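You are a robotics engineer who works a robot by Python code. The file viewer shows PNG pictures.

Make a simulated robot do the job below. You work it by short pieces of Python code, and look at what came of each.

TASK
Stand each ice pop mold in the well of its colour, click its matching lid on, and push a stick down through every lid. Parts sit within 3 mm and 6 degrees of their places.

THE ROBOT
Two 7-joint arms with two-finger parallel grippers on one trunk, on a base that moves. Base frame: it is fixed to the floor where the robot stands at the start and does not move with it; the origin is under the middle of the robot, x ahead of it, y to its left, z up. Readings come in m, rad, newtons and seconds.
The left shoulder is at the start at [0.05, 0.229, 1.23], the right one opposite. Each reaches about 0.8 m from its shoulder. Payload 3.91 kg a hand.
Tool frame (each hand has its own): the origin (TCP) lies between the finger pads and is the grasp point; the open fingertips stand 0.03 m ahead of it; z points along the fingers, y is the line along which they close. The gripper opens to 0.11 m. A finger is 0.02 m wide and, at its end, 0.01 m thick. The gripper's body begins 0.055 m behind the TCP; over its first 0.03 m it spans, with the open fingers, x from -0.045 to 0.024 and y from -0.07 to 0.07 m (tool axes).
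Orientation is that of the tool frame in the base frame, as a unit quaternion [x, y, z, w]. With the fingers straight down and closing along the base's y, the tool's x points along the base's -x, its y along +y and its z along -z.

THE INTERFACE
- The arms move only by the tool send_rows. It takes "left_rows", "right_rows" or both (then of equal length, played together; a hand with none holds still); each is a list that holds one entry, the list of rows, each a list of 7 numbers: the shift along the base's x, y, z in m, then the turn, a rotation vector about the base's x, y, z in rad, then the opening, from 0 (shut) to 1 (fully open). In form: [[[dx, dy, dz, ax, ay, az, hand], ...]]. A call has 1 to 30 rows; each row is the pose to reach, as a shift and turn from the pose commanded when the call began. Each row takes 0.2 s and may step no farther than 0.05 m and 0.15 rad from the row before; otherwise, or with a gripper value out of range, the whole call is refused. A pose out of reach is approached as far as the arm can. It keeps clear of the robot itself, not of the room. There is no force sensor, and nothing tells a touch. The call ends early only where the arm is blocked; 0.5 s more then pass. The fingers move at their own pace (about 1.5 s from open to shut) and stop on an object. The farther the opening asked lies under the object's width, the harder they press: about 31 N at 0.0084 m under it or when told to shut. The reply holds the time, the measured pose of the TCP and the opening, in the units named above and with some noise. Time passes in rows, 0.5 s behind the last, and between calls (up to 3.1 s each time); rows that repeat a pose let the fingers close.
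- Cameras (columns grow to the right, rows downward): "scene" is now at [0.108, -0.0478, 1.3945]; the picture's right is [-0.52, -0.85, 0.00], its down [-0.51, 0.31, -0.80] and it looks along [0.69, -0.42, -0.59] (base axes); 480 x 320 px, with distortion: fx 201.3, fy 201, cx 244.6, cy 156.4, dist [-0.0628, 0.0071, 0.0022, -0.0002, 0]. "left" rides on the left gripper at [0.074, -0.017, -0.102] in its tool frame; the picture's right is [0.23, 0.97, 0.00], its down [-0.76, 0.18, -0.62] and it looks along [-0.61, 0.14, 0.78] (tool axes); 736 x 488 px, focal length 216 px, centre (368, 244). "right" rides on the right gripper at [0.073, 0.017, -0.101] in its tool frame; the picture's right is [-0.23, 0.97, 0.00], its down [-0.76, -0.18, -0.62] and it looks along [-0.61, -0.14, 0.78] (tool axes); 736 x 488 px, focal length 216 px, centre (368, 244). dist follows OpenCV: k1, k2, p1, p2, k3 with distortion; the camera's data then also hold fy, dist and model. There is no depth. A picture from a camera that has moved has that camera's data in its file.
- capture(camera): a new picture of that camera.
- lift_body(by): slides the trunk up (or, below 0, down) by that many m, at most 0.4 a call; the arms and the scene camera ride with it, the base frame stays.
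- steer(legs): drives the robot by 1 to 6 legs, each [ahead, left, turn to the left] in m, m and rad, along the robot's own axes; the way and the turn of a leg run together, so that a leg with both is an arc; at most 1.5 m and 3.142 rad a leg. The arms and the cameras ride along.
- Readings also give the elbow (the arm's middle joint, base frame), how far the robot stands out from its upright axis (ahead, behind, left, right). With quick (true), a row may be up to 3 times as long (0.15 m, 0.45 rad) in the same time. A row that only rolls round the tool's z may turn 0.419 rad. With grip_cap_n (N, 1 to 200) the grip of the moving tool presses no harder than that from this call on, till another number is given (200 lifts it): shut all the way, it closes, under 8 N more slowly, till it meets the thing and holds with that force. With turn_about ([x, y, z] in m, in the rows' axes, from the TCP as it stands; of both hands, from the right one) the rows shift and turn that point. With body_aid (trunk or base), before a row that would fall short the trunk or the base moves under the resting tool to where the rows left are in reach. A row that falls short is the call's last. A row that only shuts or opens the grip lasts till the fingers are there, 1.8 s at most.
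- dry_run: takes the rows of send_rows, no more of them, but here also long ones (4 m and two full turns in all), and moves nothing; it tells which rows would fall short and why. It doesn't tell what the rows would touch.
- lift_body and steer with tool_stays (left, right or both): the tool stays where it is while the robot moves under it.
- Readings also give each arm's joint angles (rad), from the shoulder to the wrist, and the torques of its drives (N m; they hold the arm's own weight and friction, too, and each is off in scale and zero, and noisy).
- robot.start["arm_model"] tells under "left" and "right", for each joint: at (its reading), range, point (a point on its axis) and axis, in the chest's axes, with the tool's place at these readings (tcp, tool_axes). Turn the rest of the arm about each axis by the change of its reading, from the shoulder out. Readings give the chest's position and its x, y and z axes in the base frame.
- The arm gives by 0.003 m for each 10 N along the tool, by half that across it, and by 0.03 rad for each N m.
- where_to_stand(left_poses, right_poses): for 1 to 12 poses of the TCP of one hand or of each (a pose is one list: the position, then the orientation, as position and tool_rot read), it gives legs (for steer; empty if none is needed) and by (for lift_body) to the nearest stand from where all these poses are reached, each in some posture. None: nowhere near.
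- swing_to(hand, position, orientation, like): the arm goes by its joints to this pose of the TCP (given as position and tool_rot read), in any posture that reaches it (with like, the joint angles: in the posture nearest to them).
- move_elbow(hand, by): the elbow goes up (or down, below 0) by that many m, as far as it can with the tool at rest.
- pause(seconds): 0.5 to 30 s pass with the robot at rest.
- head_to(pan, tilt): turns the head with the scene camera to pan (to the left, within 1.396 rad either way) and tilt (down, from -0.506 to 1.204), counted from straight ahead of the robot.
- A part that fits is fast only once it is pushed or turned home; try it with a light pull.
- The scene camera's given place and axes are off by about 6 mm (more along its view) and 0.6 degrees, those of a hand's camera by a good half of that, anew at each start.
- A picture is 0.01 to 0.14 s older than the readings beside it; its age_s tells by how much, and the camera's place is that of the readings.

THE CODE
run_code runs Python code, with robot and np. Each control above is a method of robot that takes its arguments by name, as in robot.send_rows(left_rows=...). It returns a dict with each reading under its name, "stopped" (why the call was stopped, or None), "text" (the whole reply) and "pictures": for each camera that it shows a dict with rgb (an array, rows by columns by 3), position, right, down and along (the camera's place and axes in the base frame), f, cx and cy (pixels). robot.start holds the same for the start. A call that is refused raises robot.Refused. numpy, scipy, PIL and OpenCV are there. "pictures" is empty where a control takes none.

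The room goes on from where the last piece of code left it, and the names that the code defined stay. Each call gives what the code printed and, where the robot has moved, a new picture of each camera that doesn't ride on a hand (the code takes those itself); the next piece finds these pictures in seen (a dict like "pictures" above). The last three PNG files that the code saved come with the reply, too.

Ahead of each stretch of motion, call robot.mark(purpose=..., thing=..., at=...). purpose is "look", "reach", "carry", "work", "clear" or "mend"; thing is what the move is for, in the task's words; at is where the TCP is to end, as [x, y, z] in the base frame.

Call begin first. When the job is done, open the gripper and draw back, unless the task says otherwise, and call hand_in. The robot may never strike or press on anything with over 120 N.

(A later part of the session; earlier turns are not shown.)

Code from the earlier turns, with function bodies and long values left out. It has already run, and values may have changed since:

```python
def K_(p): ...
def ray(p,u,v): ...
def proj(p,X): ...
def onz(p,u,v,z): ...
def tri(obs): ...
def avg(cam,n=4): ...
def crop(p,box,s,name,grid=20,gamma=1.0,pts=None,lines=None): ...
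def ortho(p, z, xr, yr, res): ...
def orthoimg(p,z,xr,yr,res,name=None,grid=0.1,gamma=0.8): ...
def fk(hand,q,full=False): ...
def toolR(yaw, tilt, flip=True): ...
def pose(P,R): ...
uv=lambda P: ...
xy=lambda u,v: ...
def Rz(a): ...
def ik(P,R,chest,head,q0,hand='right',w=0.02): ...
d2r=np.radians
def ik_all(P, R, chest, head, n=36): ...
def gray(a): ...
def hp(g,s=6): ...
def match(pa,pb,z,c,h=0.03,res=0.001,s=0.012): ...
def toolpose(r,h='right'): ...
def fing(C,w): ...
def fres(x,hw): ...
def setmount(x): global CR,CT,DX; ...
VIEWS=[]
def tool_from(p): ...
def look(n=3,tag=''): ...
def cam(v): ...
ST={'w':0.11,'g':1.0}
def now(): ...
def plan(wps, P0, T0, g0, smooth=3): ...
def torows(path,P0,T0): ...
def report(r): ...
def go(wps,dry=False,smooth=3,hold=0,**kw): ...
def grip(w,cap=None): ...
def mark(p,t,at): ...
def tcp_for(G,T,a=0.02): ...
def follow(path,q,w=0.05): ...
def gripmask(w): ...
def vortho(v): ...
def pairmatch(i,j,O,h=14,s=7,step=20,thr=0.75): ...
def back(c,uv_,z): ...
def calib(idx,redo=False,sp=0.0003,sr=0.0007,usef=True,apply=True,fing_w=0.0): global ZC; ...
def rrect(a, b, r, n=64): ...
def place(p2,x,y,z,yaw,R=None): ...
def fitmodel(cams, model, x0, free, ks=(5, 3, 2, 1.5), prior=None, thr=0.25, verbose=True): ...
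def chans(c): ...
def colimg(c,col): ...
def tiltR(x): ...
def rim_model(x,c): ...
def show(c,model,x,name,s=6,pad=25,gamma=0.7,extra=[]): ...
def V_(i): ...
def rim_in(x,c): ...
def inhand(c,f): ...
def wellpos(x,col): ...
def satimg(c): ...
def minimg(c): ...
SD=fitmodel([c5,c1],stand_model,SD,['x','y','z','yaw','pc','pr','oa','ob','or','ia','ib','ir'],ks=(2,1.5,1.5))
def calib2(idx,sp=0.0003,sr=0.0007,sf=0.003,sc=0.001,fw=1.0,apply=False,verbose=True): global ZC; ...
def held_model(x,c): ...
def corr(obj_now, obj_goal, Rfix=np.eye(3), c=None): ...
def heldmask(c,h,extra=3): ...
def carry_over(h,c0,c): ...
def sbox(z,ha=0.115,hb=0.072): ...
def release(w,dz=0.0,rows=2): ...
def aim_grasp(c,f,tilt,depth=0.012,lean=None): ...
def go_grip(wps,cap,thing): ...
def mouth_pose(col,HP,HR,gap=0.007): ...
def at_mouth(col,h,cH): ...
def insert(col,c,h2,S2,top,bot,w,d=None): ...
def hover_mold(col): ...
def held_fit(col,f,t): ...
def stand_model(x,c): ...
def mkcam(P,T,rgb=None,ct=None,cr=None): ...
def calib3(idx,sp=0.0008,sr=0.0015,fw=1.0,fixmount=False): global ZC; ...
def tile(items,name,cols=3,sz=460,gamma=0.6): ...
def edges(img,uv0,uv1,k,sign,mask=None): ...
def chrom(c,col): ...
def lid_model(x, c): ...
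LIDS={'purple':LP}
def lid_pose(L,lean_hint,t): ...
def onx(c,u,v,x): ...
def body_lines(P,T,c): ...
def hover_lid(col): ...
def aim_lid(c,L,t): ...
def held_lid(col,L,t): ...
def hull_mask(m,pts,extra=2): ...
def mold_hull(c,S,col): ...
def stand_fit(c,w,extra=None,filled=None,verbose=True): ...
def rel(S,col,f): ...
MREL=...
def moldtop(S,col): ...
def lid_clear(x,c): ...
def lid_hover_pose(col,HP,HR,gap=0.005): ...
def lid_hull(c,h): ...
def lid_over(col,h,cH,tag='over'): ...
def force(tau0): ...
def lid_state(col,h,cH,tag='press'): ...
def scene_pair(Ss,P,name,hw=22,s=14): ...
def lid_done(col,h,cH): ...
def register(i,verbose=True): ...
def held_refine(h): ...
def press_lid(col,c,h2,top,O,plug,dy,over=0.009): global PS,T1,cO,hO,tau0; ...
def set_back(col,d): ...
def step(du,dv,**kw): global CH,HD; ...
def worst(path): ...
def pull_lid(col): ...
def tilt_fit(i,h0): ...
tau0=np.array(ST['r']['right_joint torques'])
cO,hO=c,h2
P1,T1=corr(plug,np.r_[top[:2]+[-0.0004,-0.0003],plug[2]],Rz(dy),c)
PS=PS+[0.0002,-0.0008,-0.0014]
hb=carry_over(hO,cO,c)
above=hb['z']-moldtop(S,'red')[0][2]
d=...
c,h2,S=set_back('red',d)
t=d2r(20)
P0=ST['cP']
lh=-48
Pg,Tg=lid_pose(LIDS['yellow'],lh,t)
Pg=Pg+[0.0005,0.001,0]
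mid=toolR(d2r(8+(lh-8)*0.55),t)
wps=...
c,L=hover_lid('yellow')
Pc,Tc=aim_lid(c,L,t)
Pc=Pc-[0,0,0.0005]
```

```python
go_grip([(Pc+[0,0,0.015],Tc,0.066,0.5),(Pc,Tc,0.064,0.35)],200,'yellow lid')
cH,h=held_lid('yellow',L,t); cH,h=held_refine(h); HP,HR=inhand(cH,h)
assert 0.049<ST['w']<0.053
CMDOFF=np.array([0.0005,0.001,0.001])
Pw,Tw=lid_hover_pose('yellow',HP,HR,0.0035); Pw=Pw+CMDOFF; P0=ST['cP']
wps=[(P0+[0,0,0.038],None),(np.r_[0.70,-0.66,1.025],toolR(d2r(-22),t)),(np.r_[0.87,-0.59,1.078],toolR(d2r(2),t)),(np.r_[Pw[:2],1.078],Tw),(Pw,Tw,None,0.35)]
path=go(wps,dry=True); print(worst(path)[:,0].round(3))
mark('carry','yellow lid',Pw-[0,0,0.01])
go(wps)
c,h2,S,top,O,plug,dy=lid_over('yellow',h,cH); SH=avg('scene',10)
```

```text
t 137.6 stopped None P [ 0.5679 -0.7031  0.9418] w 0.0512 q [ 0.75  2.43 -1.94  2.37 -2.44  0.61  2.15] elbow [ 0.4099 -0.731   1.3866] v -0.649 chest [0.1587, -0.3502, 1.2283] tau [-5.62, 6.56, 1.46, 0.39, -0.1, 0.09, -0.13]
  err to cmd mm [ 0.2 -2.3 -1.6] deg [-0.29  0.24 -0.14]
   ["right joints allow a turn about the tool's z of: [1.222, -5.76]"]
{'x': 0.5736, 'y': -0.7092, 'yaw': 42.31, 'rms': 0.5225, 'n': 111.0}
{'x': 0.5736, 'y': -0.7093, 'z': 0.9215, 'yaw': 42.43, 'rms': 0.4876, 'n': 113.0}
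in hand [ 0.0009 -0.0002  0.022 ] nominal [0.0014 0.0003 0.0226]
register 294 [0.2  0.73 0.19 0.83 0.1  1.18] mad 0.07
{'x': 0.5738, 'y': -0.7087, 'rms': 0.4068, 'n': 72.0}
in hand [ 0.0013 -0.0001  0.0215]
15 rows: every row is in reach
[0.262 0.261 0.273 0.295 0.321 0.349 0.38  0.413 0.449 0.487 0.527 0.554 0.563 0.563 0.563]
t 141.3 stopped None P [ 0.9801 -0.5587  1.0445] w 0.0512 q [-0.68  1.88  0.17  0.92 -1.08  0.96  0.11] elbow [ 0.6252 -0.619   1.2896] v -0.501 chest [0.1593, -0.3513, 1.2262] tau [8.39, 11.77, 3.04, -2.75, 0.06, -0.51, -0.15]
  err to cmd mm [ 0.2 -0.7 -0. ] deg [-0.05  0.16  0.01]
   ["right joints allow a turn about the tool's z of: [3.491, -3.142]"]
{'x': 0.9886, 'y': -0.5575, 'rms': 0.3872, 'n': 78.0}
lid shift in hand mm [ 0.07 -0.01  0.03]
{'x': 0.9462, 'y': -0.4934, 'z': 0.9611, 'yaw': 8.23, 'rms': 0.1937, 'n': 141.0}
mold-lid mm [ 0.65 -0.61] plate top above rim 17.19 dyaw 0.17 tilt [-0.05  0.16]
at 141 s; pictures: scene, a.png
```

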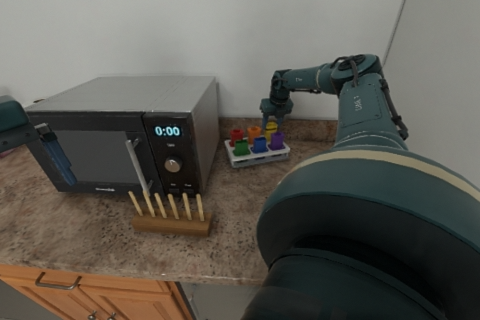

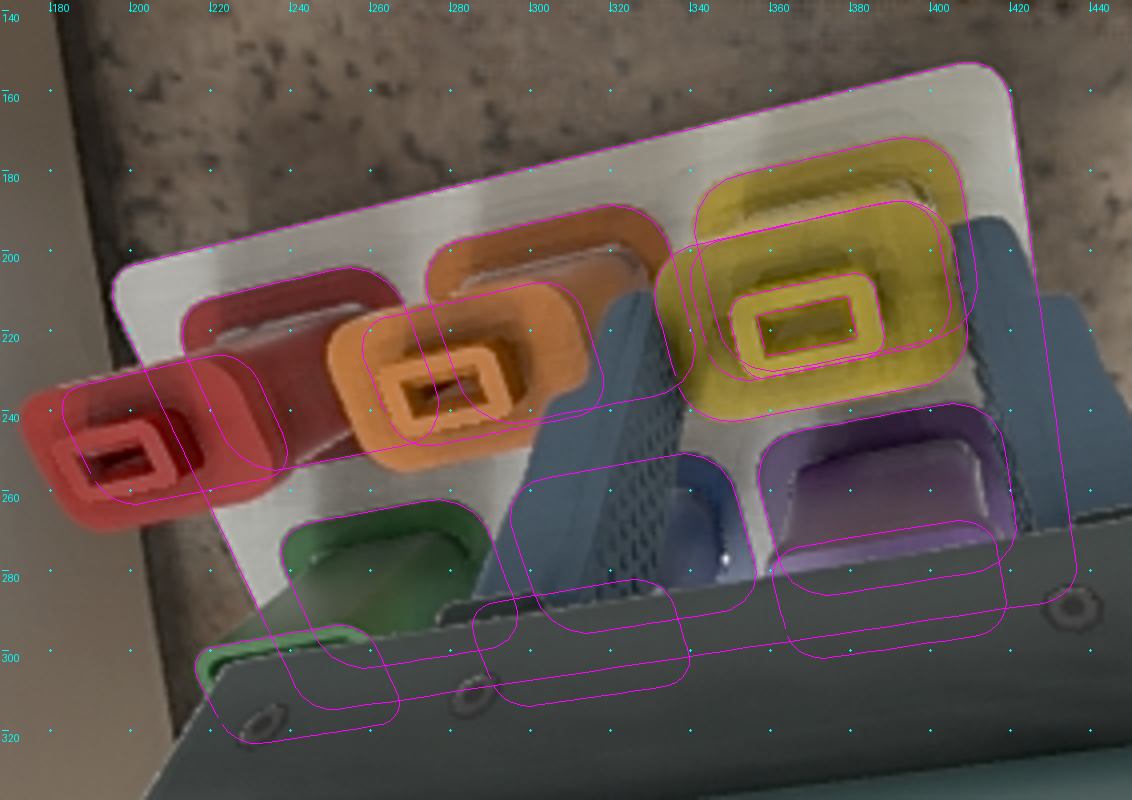

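```python
def enter_lid(col,c,h2,top,O,plug,dy):
    global tau0,cO,hO,PS,T1
    tau0=np.array(ST['r']['right_joint torques']); cO,hO=c,h2
    P1,T1=corr(plug,np.r_[top[:2],plug[2]],Rz(dy),c); dz=(O-top)[2]-0.0075; PS=P1-[0,0,dz]
    go([(P1+[0,0,-0.001],T1,None,0.03),(PS+[0,0,0.001],T1,None,0.07)],smooth=2)
    print('force on hand',force(tau0).round(1))
    c,h3,S=lid_state(col,hO,cO,'enter'); hb=carry_over(hO,cO,c); return np.array([hb['x'],hb['y'],hb['z']])-moldtop(S,col)[0]
def home_lid(col,e):
    global PS
    PS=ST['cP']-[0.5*e[0],0.5*e[1],e[2]-0.0075]; mark('work',col+' lid',PS)
    go([(PS+[0,-0.0004,-0.0088],T1,None,0.07)],smooth=2)
    print('force on hand',force(tau0).round(1))
    c,h2,S=lid_state(col,hO,cO); hb=carry_over(hO,cO,c); above=hb['z']-moldtop(S,col)[0][2]
    return pull_lid(col) if above<0.0085 else None
e=enter_lid('yellow',c,h2,top,O,plug,dy)
if e[2]<0.0108: d=home_lid('yellow',e)
```

```text
t 142.8 stopped None P [ 0.9803 -0.5601  1.0345] w 0.0512 q [-0.72  1.88  0.18  0.92 -1.07  0.94  0.1 ] elbow [ 0.6279 -0.6187  1.286 ] v -0.500 chest [0.1593, -0.3513, 1.2263] tau [8.41, 10.99, 2.71, -2.74, 0.07, -0.31, -0.17]
  err to cmd mm [-0.2 -1.4 -1.3] deg [-0.12  0.12 -0.15]
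   ["right joints allow a turn about the tool's z of: [3.491, -3.142]"]
force on hand [ 1.5  0.9 -0.1]
{'x': 0.9894, 'y': -0.5591, 'z': 1.0168, 'yaw': 98.91, 'rms': 0.3157, 'n': 94.0, 'rx': -0.92, 'ry': -1.47}
lid shift in hand mm [ 0.55  0.07 -0.71]
{'x': 0.9457, 'y': -0.4939, 'z': 0.9604, 'yaw': 8.25, 'rms': 0.1781, 'n': 139.0}
lid-mold mm [ 0.28 -0.26  8.76] by hand [ 0.01 -0.23  7.9 ]
t 143.8 stopped None P [ 0.9801 -0.5598  1.0321] w 0.0512 q [-0.75  1.88  0.19  0.91 -1.05  0.93  0.09] elbow [ 0.6278 -0.6146  1.2833] v -0.496 chest [0.1571, -0.35, 1.2269] tau [3.52, 7.95, 1.3, -0.59, 0.21, -0.35, -0.15]
  err to cmd mm [-0.4 -0.8  5.5] deg [-0.11 -0.21 -0.29]
   ["right joints allow a turn about the tool's z of: [3.491, -3.142]"]
force on hand [-6.2 -2.2 15.1]
{'x': 0.9894, 'y': -0.5589, 'z': 1.0144, 'yaw': 98.81, 'rms': 0.3174, 'n': 94.0, 'rx': -1.33, 'ry': -1.51}
lid shift in hand mm [ 0.6   0.1  -0.79]
{'x': 0.9457, 'y': -0.4941, 'z': 0.9594, 'yaw': 8.09, 'rms': 0.2229, 'n': 140.0}
lid-mold mm [0.39 0.25 7.56] by hand [0.09 0.31 6.61]
t 145.0 stopped None P [ 0.9816 -0.5605  1.0428] w 0.0512 q [-0.7   1.88  0.17  0.91 -1.07  0.96  0.1 ] elbow [ 0.6276 -0.6148  1.291 ] v -0.496 chest [0.1586, -0.3509, 1.2268] tau [8.83, 10.88, 2.58, -2.43, -0.1, -0.42, -0.08]
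  err to cmd mm [ 1.1 -1.9 -2.6] deg [-0.15  0.01 -0.1 ]
   ["right joints allow a turn about the tool's z of: [3.491, -3.142]"]
{'x': 0.9465, 'y': -0.4944, 'z': 0.9595, 'yaw': 8.3, 'rms': 0.1919, 'n': 141.0}
lid over well mm [ 0.95  0.92 17.1 ]
at 145 s; pictures: scene, a.png, b.png
```

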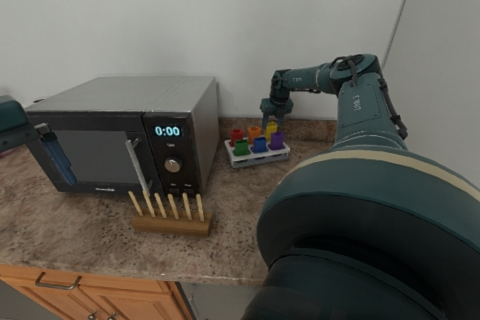

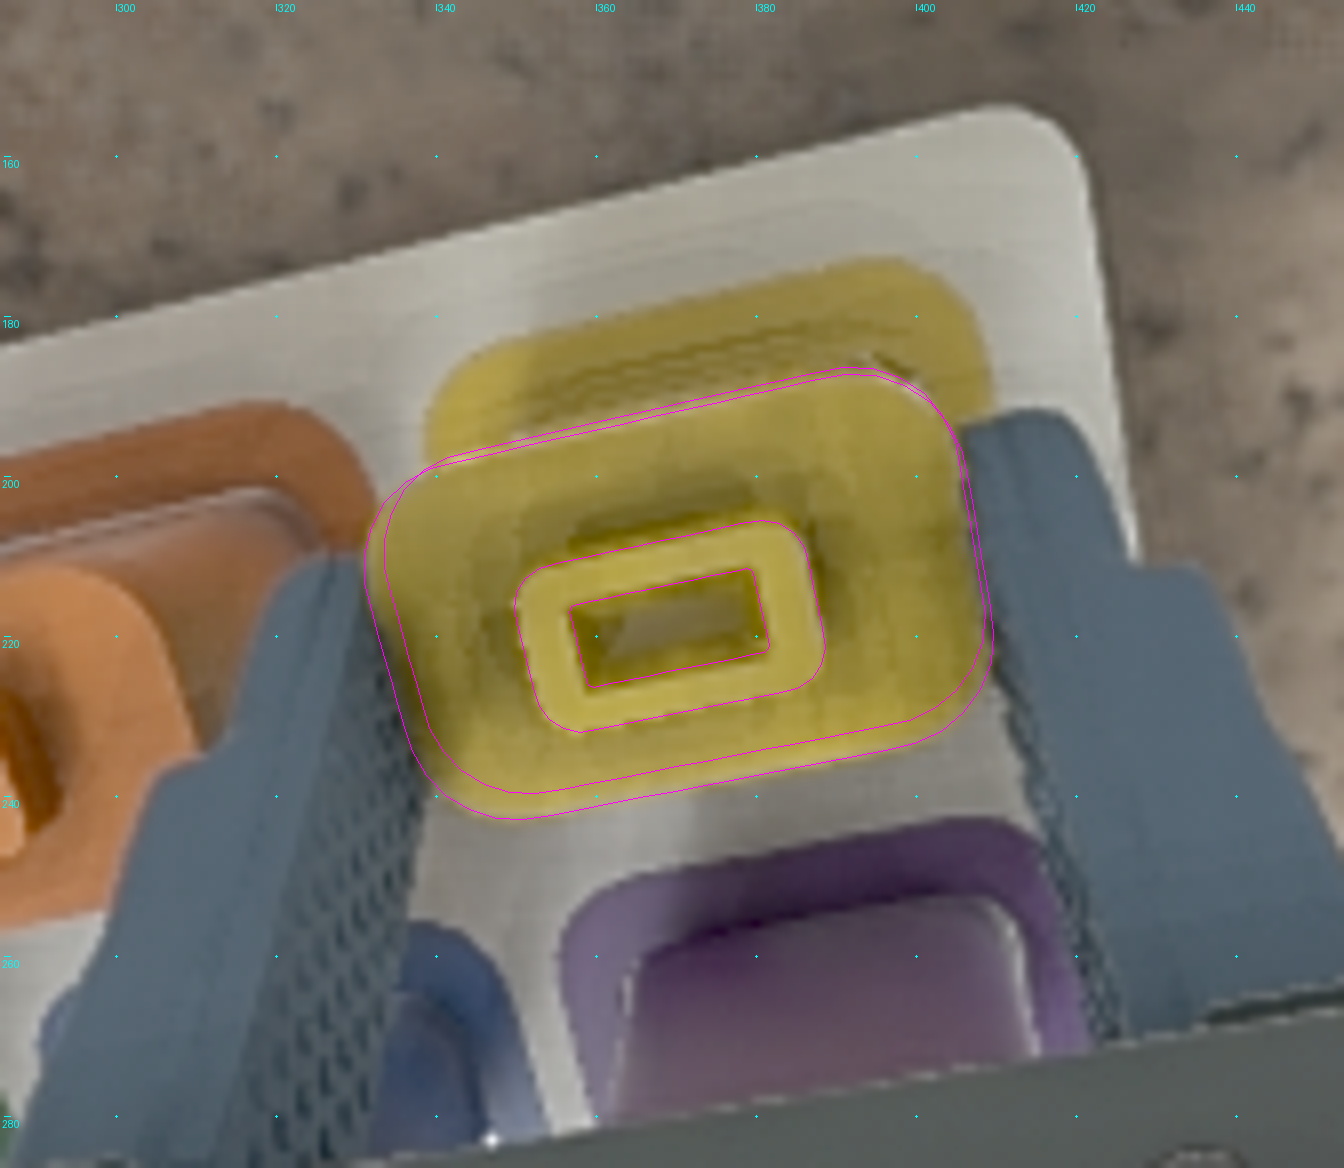

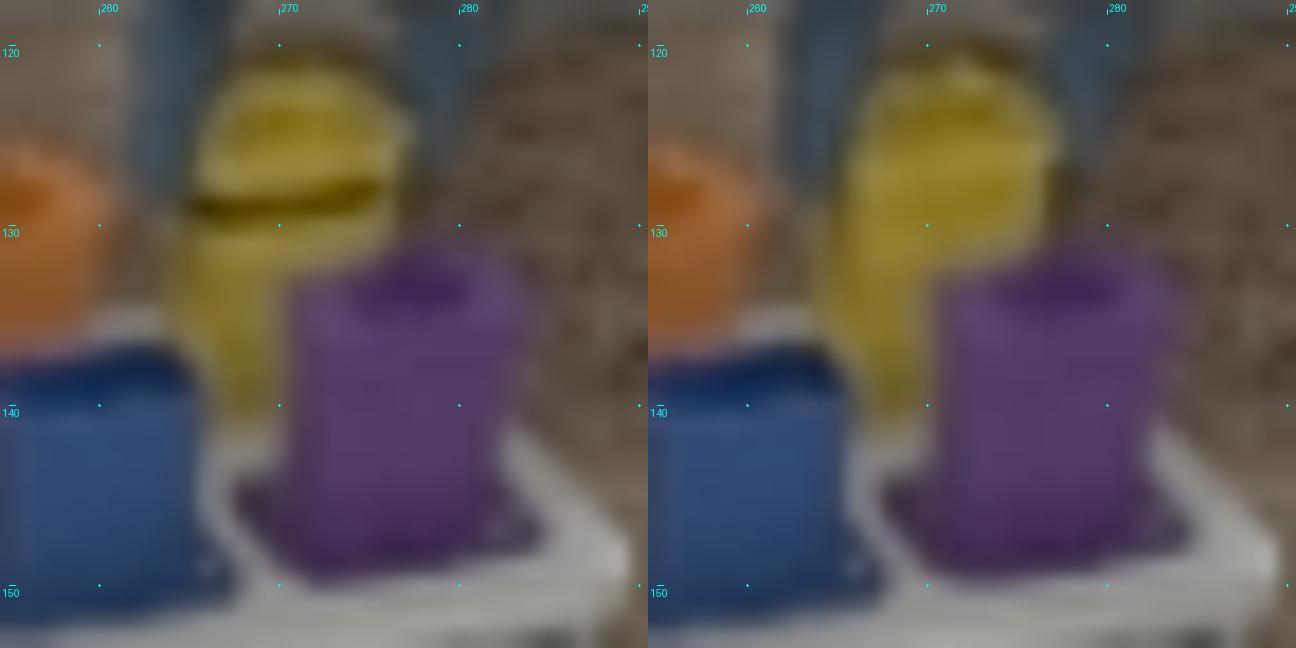

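```python
c,h2,S=set_back('yellow',d)
t=d2r(19); P0=ST['cP']; Pg,Tg=lid_pose(LIDS['green'],55,t); Pg=Pg+[0.0,0.001,0.001]
wps=[(P0+[0,0,0.04],None,0.058,0.7),(np.r_[0.87,-0.61,1.072],toolR(d2r(22),t),0.064),(Pg+[0.02,0.008,0.055],toolR(d2r(52),t),0.07),(Pg+[0,0,0.033],Tg,0.07)]
path=go(wps+[(Pg,Tg)],dry=True); q=follow(path[::3]+[path[-1]],ST['q']); print(worst(path)[:,1].min())
mark('reach','green lid',Pg)
go(wps)
c,L=hover_lid('green')
Pc,Tc=aim_lid(c,L,t); print(Pc-ST['cP'],Pc-Pg); Pc=Pc-[0,0,0.0003]
go([(Pc+[0,0,0.015],Tc,0.066,0.5),(Pc,Tc,0.064,0.35)],dry=True);
```

```text
t 145.8 stopped None P [ 0.9805 -0.5616  1.0333] w 0.0512 q [-0.71  1.87  0.17  0.92 -1.07  0.94  0.1 ] elbow [ 0.6299 -0.615   1.286 ] v -0.496 chest [0.1586, -0.3509, 1.2268] tau [9.14, 11.07, 2.87, -2.52, -0.08, -0.58, -0.09]
  err to cmd mm [ 0.8 -2.3 -1.8] deg [-0.05  0.05 -0.19]
   ["right joints allow a turn about the tool's z of: [3.491, -3.142]"]
t 146.4 stopped None P [ 0.9804 -0.5616  1.0334] w 0.0579 q [-0.71  1.87  0.17  0.92 -1.07  0.94  0.1 ] elbow [ 0.6299 -0.615   1.286 ] v -0.496 chest [0.1585, -0.3509, 1.2269] tau [8.52, 11.14, 2.78, -2.42, 0.0, -0.45, -0.11]
  err to cmd mm [ 0.7 -2.3 -1.7] deg [-0.04  0.04 -0.19]
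   ["right joints allow a turn about the tool's z of: [3.491, -3.142]"]
{'x': 0.989, 'y': -0.5606, 'z': 1.0133, 'yaw': 98.06, 'rms': 0.3473, 'n': 96.0}
{'x': 0.9467, 'y': -0.4941, 'z': 0.9599, 'yaw': 8.21, 'rms': 0.2193, 'n': 140.0}
lid-well [-0.32 -0.55 53.49 -0.15] above rim 7.04
12 rows: every row is in reach
[ 0.98  -0.559  1.044] [-0.67  1.88  0.15  0.93 -1.08  0.96  0.11] 0.0000 [ 0.63 -0.62  1.29] v -0.50
[ 0.907 -0.593  1.073] [ 0.05  2.06 -0.71  1.32 -0.84  0.82 -0.11] 0.0003 [ 0.57 -0.66  1.36] v -0.55
[ 0.786 -0.647  1.039] [ 0.54  2.24 -1.3   1.71 -0.74  0.66 -0.61] 0.0001 [ 0.49 -0.71  1.38] v -0.61
[ 0.677 -0.694  0.982] [ 0.89  2.38 -1.75  1.86 -0.79  0.64 -1.12] 0.0001 [ 0.41 -0.75  1.36] v -0.67
[ 0.663 -0.7    0.944] [ 0.97  2.34 -1.89  1.84 -0.81  0.58 -1.21] 0.0000 [ 0.42 -0.76  1.34] v -0.67
-0.7103198405345441
t 149.9 stopped None P [ 0.6638 -0.6999  0.9756] w 0.07 q [ 1.04  2.42 -1.81  1.87 -0.92  0.71 -1.11] elbow [ 0.3873 -0.7596  1.3357] v -0.681 chest [0.1593, -0.3506, 1.2298] tau [-6.97, 5.17, 3.45, -1.23, 0.15, -0.18, -0.07]
  err to cmd mm [ 0.6  0.4 -1.8] deg [ 0.03 -0.23  0.09]
   ["right joints allow a turn about the tool's z of: [5.585, -2.094]"]
{'x': 0.6675, 'y': -0.6943, 'yaw': -34.78, 'rms': 0.1975, 'n': 123.0}
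{'x': 0.6676, 'y': -0.6942, 'z': 0.9226, 'yaw': -34.77, 'rms': 0.1868, 'n': 123.0}
[-0.0014 -0.0012 -0.0319] [-0.0014 -0.0012  0.0011]
4 rows: every row is in reach
at 150 s; pictures: scene, a.png
```

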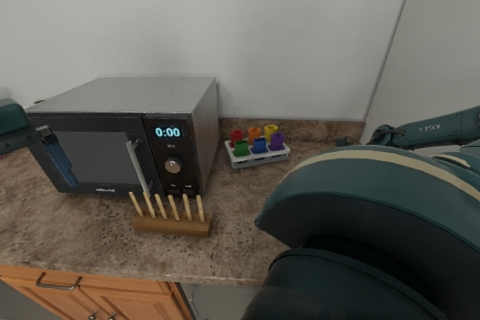

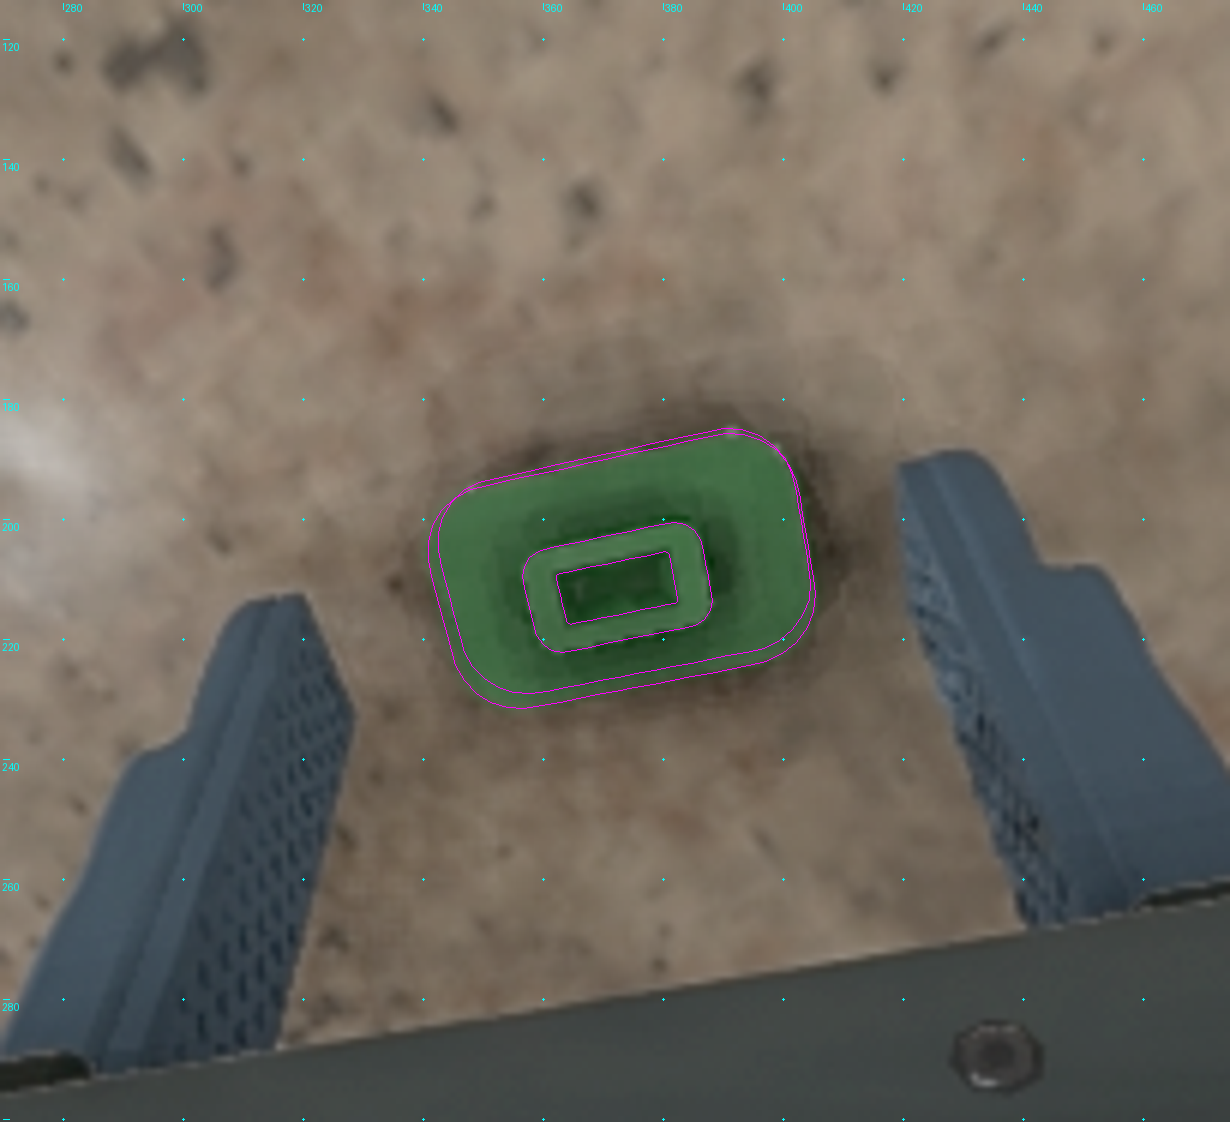

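```python
import inspect
print(ST['cP'],Pc,np.rad2deg(t))
```

```text
[ 0.6632 -0.7003  0.9774] [ 0.6618 -0.7016  0.9451] 19.0
at 150 s; pictures: none, as the robot has not moved
```

```python
go_grip([(Pc+[0,0,0.015],Tc,0.066,0.5),(Pc,Tc,0.064,0.35)],200,'green lid')
cH,h=held_lid('green',L,t); cH,h=held_refine(h); HP,HR=inhand(cH,h)
Pw,Tw=lid_hover_pose('green',HP,HR,0.0035); Pw=Pw+CMDOFF; P0=ST['cP']
print(Pw, np.degrees(np.arctan2(Tw[1,0],Tw[0,0])), ST['w'], P0)
```

```text
t 152.0 stopped None P [ 0.6626 -0.7024  0.9436] w 0.0512 q [ 1.09  2.36 -1.91  1.83 -0.95  0.66 -1.12] elbow [ 0.4022 -0.7603  1.3193] v -0.679 chest [0.1592, -0.3499, 1.2283] tau [-6.25, 5.32, 3.13, -0.62, 0.14, -0.22, -0.11]
  err to cmd mm [ 0.8 -0.9 -1.5] deg [ 0.08 -0.01  0.09]
   ["right joints allow a turn about the tool's z of: [5.585, -2.094]"]
{'x': 0.6674, 'y': -0.695, 'yaw': -35.04, 'rms': 0.4061, 'n': 122.0}
{'x': 0.6676, 'y': -0.695, 'z': 0.9233, 'yaw': -34.91, 'rms': 0.3574, 'n': 121.0}
in hand [ 0.0019 -0.0001  0.0221] nominal [0.0013 0.0003 0.0226]
register 704 [ 0.03  0.88 -0.69 -0.1  -0.46 -0.02] mad 0.06
{'x': 0.6676, 'y': -0.6941, 'rms': 0.4306, 'n': 80.0}
in hand [ 0.0017 -0.0001  0.0224]
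[ 0.8942 -0.4269  1.0454] 8.576520691396617 0.0512 [ 0.6618 -0.7016  0.9451]
at 152 s; pictures: scene, a.png
```

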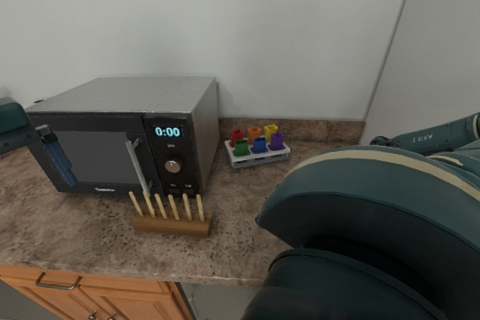

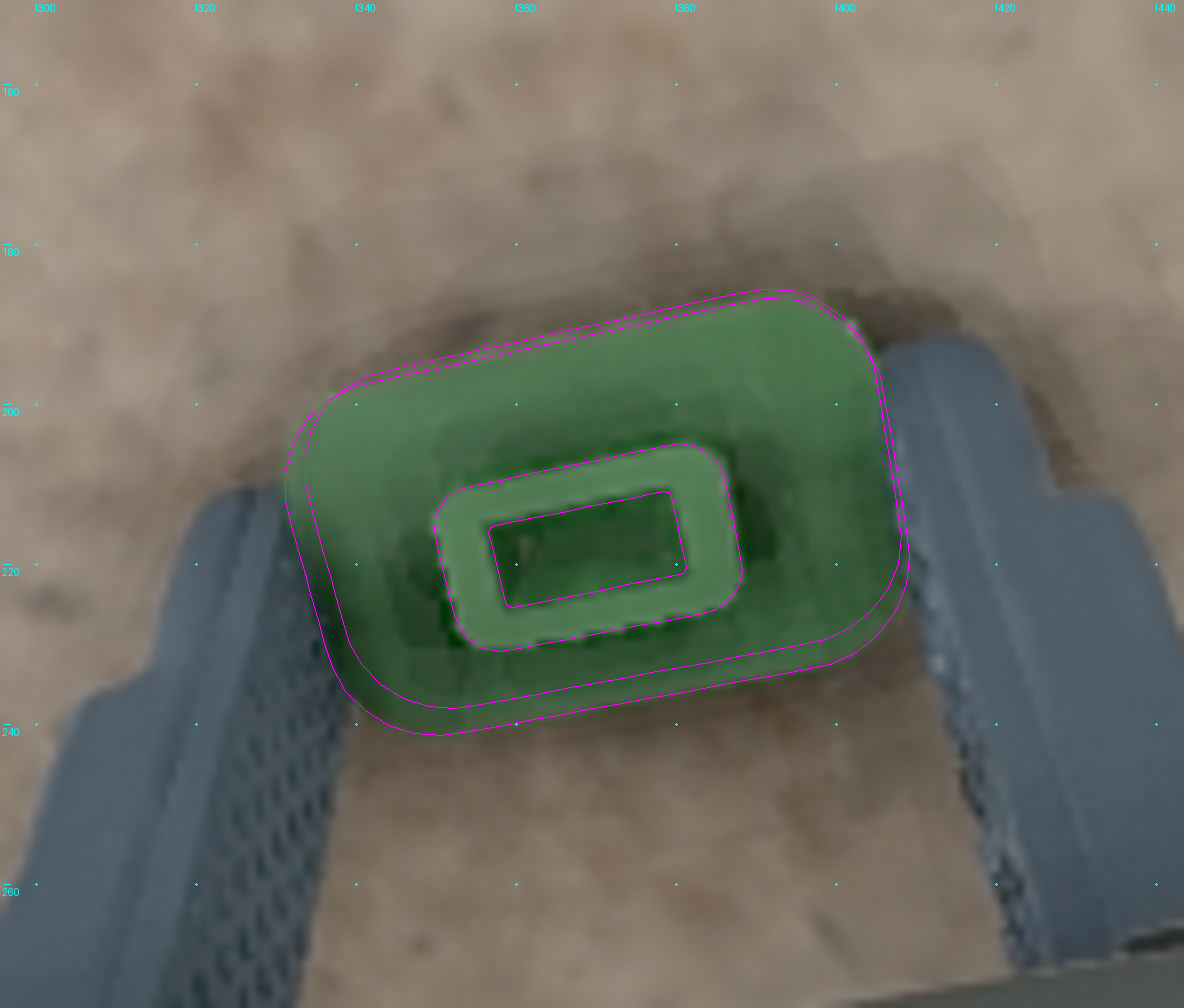

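```python
wps=[(P0+[0,0,0.038],None),(np.array([0.73,-0.61,1.055]),toolR(d2r(38),t)),(np.array([0.83,-0.485,1.08]),toolR(d2r(16),t)),(np.r_[Pw[:2],1.076],Tw),(Pw,Tw,None,0.35)]
path=go(wps,dry=True)
print(worst(path))
```

```text
14 rows: every row is in reach
[[ 0.3979 -0.7105 -0.6315]
 [ 0.3894 -0.7104 -0.6203]
 [ 0.3782 -0.7087 -0.5936]
 [ 0.3698 -0.704  -0.5583]
 [ 0.3669 -0.6954 -0.5214]
 [ 0.3703 -0.681  -0.4819]
 [ 0.3799 -0.6601 -0.4403]
 [ 0.395  -0.6333 -0.3985]
 [ 0.4169 -0.6014 -0.358 ]
 [ 0.445  -0.5657 -0.3202]
 [ 0.4668 -0.5388 -0.2946]
 [ 0.4746 -0.5287 -0.2853]
 [ 0.4744 -0.5288 -0.2853]
 [ 0.4744 -0.5288 -0.2853]]
at 152 s; pictures: scene
```

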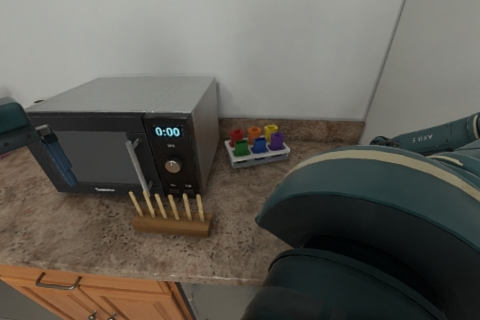

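```python
mark('carry','green lid',Pw-[0,0,0.01]); go(wps)
c,h2,S,top,O,plug,dy=lid_over('green',h,cH); SH=avg('scene',10)
print(MREL)
```

```text
t 155.2 stopped None P [ 0.8952 -0.4267  1.0438] w 0.0512 q [-0.5   2.22 -0.21  1.49 -1.    0.68  0.58] elbow [ 0.6155 -0.5637  1.3796] v -0.448 chest [0.1593, -0.3499, 1.2288] tau [10.65, 10.0, 2.48, -2.79, -0.07, -0.47, -0.1]
  err to cmd mm [ 0.9  0.2 -1.5] deg [-0.11 -0.07 -0.15]
   ["right joints allow a turn about the tool's z of: [2.967, -3.665]"]
{'x': 0.9039, 'y': -0.4253, 'rms': 0.4187, 'n': 69.0}
lid shift in hand mm [-0.09  0.03 -0.03]
{'x': 0.9456, 'y': -0.4928, 'z': 0.9601, 'yaw': 8.18, 'rms': 0.2313, 'n': 167.0}
mold-lid mm [-0.92 -0.97] plate top above rim 16.66 dyaw 0.28 tilt [-0.11 -0.07]
{'red': array([0.0001, 0.001 , 0.0464, 0.0044]), 'orange': array([0.0002, 0.    , 0.0464, 0.0075]), 'yellow': array([0.0006, 0.0011, 0.0464, 0.0026]), 'green': array([-0.    ,  0.0007,  0.0464,  0.0095]), 'blue': array([-0.0008, -0.0001,  0.0464, -0.0005]), 'purple': array([ 0.0004,  0.0003,  0.0464, -0.0009])}
at 155 s; pictures: scene, a.png
```

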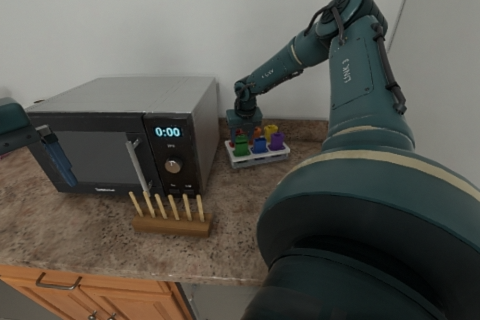

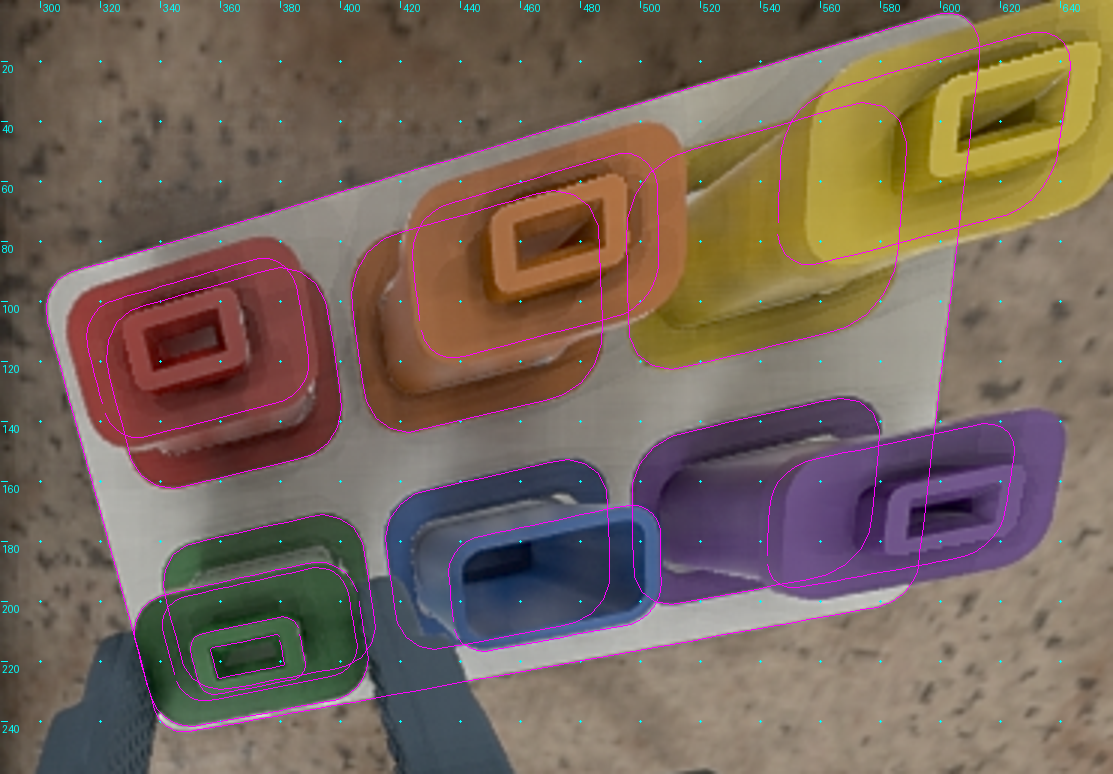

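```python
e=enter_lid('green',c,h2,top,O,plug,dy); print((e*1000).round(2))
```

```text
t 156.3 stopped None P [ 0.8938 -0.4281  1.0387] w 0.0512 q [-0.49  2.22 -0.22  1.5  -1.01  0.66  0.58] elbow [ 0.6136 -0.5677  1.3831] v -0.453 chest [0.1576, -0.3502, 1.2291] tau [7.12, 8.64, 1.8, -1.6, 0.04, -0.34, -0.07]
  err to cmd mm [ 0.5 -0.2  1.5] deg [ 0.02 -0.26  0.25]
   ["right joints allow a turn about the tool's z of: [2.967, -3.665]"]
force on hand [-2.8 -2.1  8.7]
{'x': 0.9035, 'y': -0.4266, 'z': 1.0211, 'yaw': -80.55, 'rms': 0.2646, 'n': 85.0, 'rx': 0.84, 'ry': -2.43}
lid shift in hand mm [ 0.55  0.09 -0.76]
{'x': 0.9469, 'y': -0.4913, 'z': 0.9593, 'yaw': 8.26, 'rms': 0.2297, 'n': 144.0}
lid-mold mm [-1.28 -1.76 13.34] by hand [-1.56 -1.71 12.44]
[-1.56 -1.71 12.44]
at 156 s; pictures: scene, a.png
```

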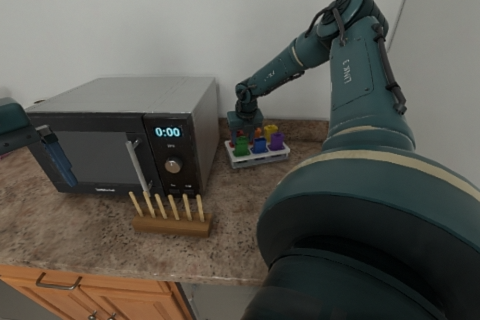

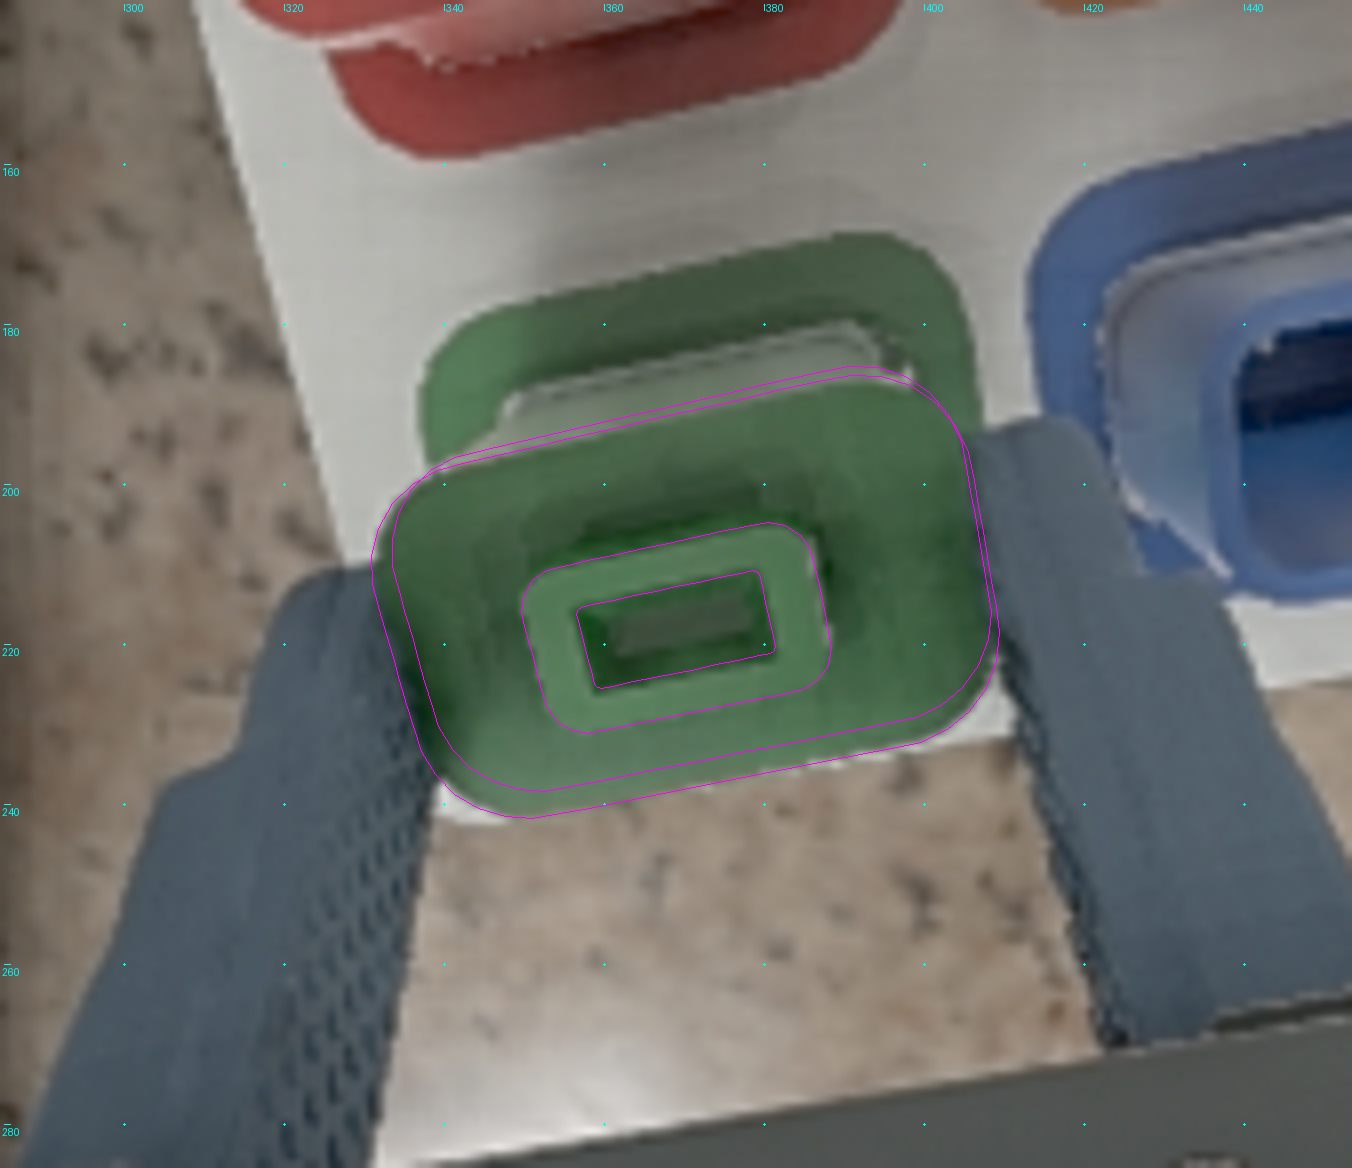

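```python
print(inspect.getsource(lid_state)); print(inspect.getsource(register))
n=len(VIEWS)
for i in (n-2,n-1):
    cc=register(i); S_=stand_fit(cc,ST['w'],[lid_hull(cc,carry_over(hO,cO,cc))]); print(cc['P'],VIEWS[i]['P'])
Sb=avg('scene',10); scene_pair([SH,Sb],wellpos(SD,'green')+[0,0,0.04],'b.png',18,18)
```

```text
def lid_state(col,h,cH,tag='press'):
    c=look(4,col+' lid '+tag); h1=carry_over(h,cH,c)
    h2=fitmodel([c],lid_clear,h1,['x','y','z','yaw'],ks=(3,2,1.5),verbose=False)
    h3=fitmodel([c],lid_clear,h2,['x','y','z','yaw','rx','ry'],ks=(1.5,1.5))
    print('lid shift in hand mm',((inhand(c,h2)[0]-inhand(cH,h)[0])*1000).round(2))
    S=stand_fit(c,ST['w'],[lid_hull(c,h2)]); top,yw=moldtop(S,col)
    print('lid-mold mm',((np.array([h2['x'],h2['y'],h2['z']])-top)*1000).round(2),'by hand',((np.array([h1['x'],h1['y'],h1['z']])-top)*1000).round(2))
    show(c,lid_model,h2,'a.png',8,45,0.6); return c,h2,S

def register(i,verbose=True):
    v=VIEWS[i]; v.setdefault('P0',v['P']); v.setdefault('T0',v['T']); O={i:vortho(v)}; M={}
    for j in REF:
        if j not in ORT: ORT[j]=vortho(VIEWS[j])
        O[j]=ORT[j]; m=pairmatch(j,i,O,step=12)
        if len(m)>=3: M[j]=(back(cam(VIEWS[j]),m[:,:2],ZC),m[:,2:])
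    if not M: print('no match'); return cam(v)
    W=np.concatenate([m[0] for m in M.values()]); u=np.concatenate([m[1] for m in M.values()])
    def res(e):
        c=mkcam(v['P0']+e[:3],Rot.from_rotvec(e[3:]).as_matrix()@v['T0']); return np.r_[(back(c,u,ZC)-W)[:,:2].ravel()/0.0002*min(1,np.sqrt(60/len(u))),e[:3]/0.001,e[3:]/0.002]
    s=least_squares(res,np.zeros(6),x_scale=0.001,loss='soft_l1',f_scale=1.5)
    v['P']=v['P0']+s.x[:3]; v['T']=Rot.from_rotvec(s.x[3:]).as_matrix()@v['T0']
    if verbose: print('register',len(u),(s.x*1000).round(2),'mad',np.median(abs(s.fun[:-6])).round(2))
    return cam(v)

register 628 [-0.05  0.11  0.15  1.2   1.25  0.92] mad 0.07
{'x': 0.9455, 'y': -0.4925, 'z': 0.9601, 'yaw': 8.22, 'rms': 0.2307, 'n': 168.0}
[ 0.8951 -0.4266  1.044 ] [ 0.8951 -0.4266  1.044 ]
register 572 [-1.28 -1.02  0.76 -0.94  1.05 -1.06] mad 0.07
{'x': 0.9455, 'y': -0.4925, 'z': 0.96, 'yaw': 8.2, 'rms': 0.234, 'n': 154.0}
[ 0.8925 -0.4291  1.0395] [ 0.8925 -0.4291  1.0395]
at 156 s; pictures: b.png
```

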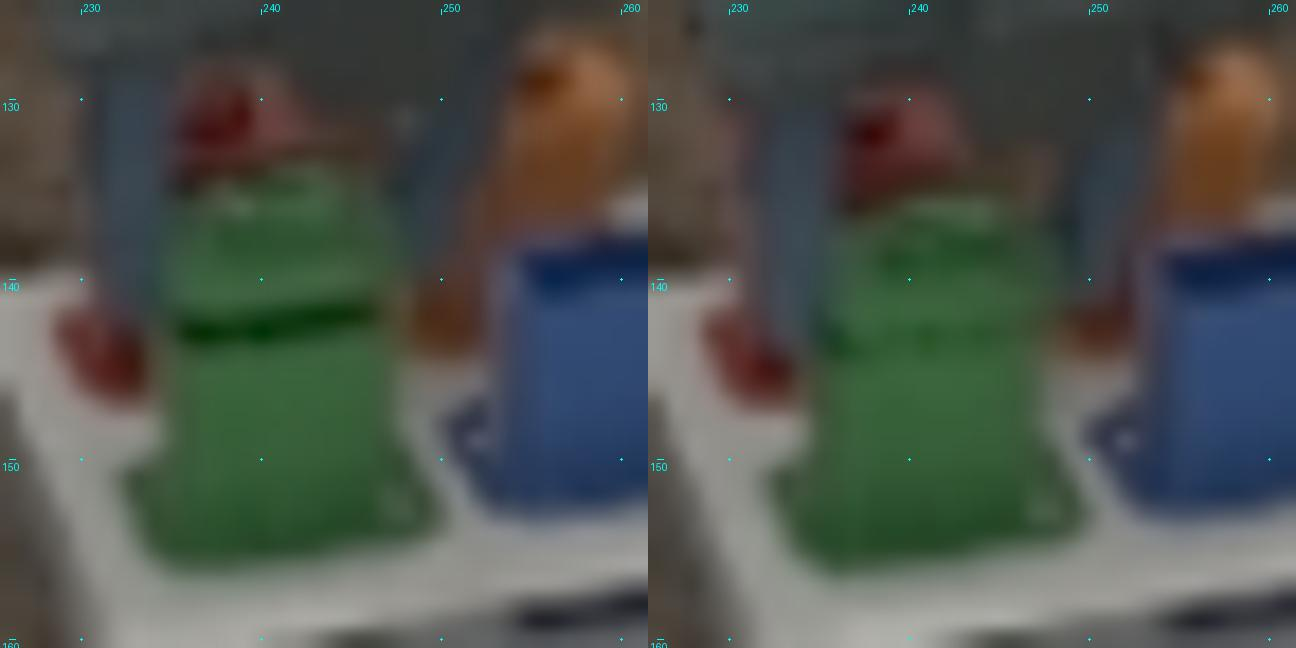

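```python
mark('mend','green lid',ST['cP']+[0.0012,0.0014,0])
P0=ST['cP'].copy()
go([(P0+[0.0003,0.0004,0.002],T1,None,0.05),(P0+[0.0012,0.0014,0.002],T1,None,0.04),(P0+[0.0012,0.0014,0.0],T1,None,0.05)],smooth=2)
print('force on hand',force(tau0).round(1))
c,h3,S=lid_state('green',hO,cO,'enter'); hb=carry_over(hO,cO,c); e=np.array([hb['x'],hb['y'],hb['z']])-moldtop(S,'green')[0]; print((e*1000).round(2))
```

```text
t 157.3 stopped None P [ 0.8939 -0.4282  1.0398] w 0.0512 q [-0.5   2.22 -0.21  1.49 -1.01  0.66  0.57] elbow [ 0.6135 -0.5702  1.3815] v -0.455 chest [0.1573, -0.3503, 1.229] tau [6.22, 8.16, 2.24, -1.43, 0.13, -0.56, -0.02]
  err to cmd mm [-0.6 -1.7  2.6] deg [-0.02 -0.14  0.16]
   ["right joints allow a turn about the tool's z of: [2.967, -3.665]"]
force on hand [-5.3 -4.4 12.2]
{'x': 0.9035, 'y': -0.4267, 'z': 1.0221, 'yaw': -80.82, 'rms': 0.274, 'n': 84.0, 'rx': 1.1, 'ry': -2.76}
lid shift in hand mm [ 0.38  0.07 -0.43]
{'x': 0.9456, 'y': -0.4925, 'z': 0.9603, 'yaw': 8.21, 'rms': 0.2207, 'n': 157.0}
lid-mold mm [-0.05 -0.78 12.95] by hand [-0.29 -0.75 12.42]
[-0.29 -0.75 12.42]
at 157 s; pictures: scene, a.png
```

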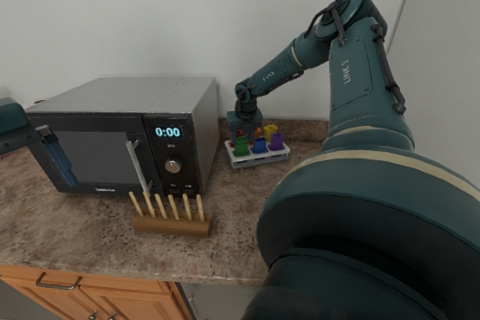

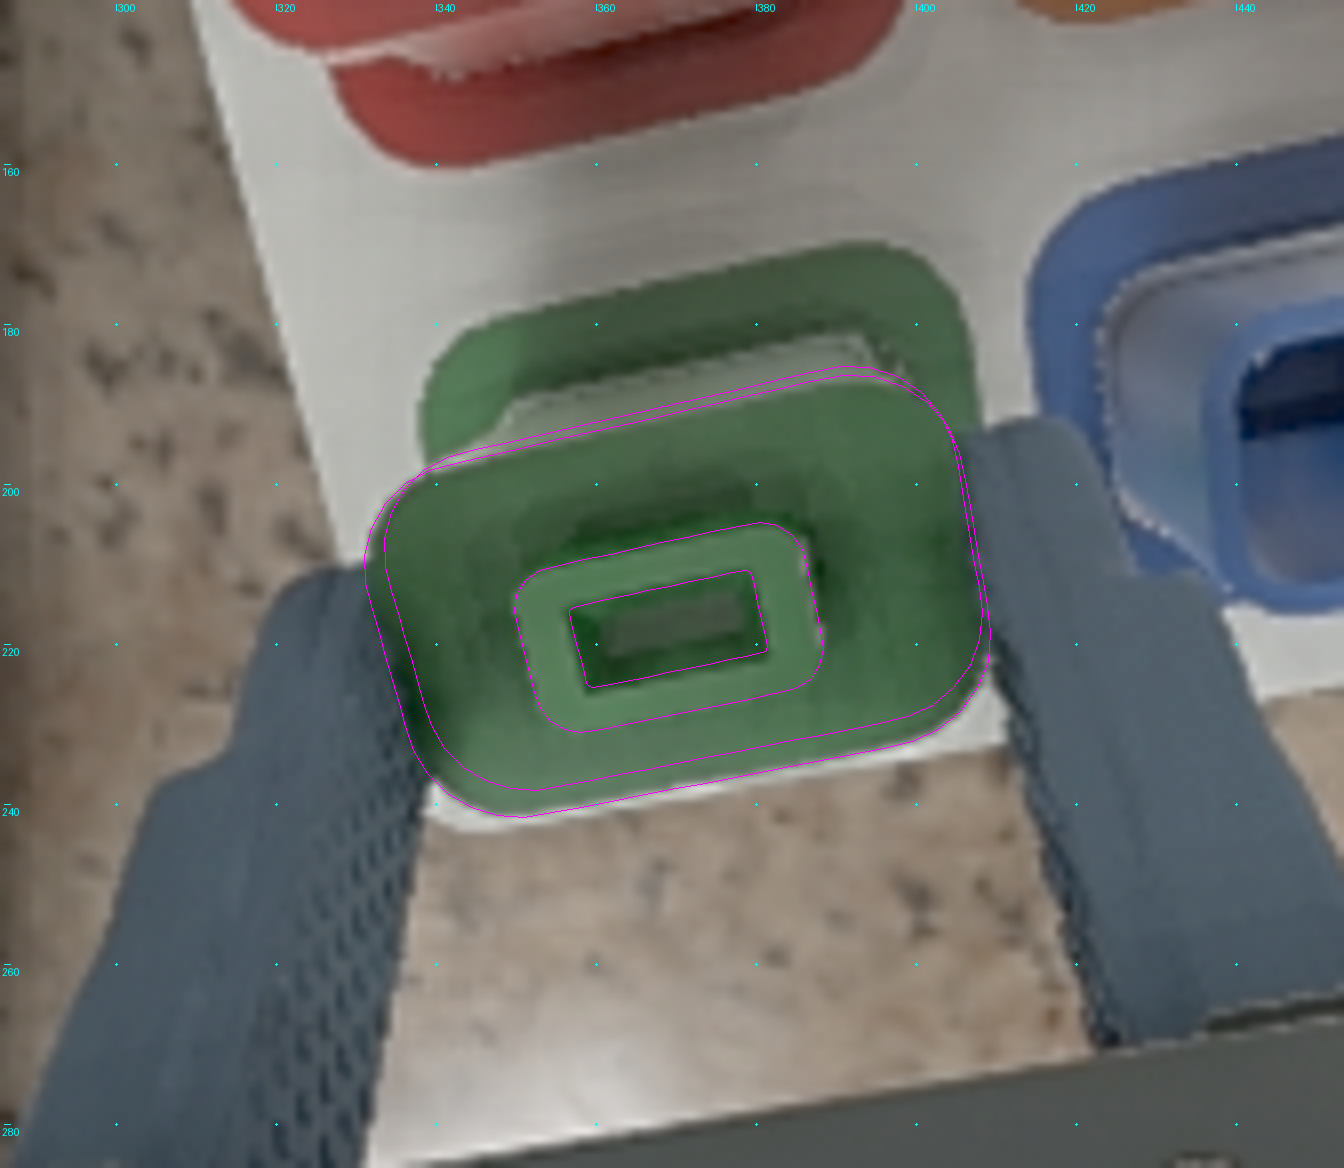

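```python
P0=ST['cP'].copy()
go([(P0+[0.0,0.0,0.0035],T1,None,0.06),(P0+[0.0004,0.0006,0.0042],T1,None,0.04)],smooth=2)
print('force on hand',force(tau0).round(1))
c,h3,S=lid_state('green',hO,cO,'enter'); hb=carry_over(hO,cO,c); e=np.array([hb['x'],hb['y'],hb['z']])-moldtop(S,'green')[0]; print((e*1000).round(2))
Sb=avg('scene',10); scene_pair([SH,Sb],wellpos(SD,'green')+[0,0,0.04],'b.png',18,18)
```

```text
t 158.3 stopped None P [ 0.8965 -0.4275  1.0402] w 0.0512 q [-0.51  2.22 -0.2   1.48 -1.    0.67  0.57] elbow [ 0.6135 -0.5661  1.3778] v -0.451 chest [0.1582, -0.3511, 1.2286] tau [9.48, 10.18, 2.4, -3.38, 0.0, -0.29, -0.06]
  err to cmd mm [ 1.6 -1.6 -1.2] deg [-0.03  0.    0.15]
   ["right joints allow a turn about the tool's z of: [2.967, -3.665]"]
force on hand [-2.5 -0.3  2.2]
{'x': 0.9061, 'y': -0.426, 'z': 1.0223, 'yaw': -81.14, 'rms': 0.2572, 'n': 86.0, 'rx': 1.48, 'ry': -2.65}
lid shift in hand mm [ 0.36  0.05 -0.36]
{'x': 0.9462, 'y': -0.4931, 'z': 0.9608, 'yaw': 8.19, 'rms': 0.2538, 'n': 166.0}
lid-mold mm [ 1.9   0.56 12.74] by hand [ 1.68  0.58 12.28]
[ 1.68  0.58 12.28]
at 158 s; pictures: scene, a.png, b.png
```

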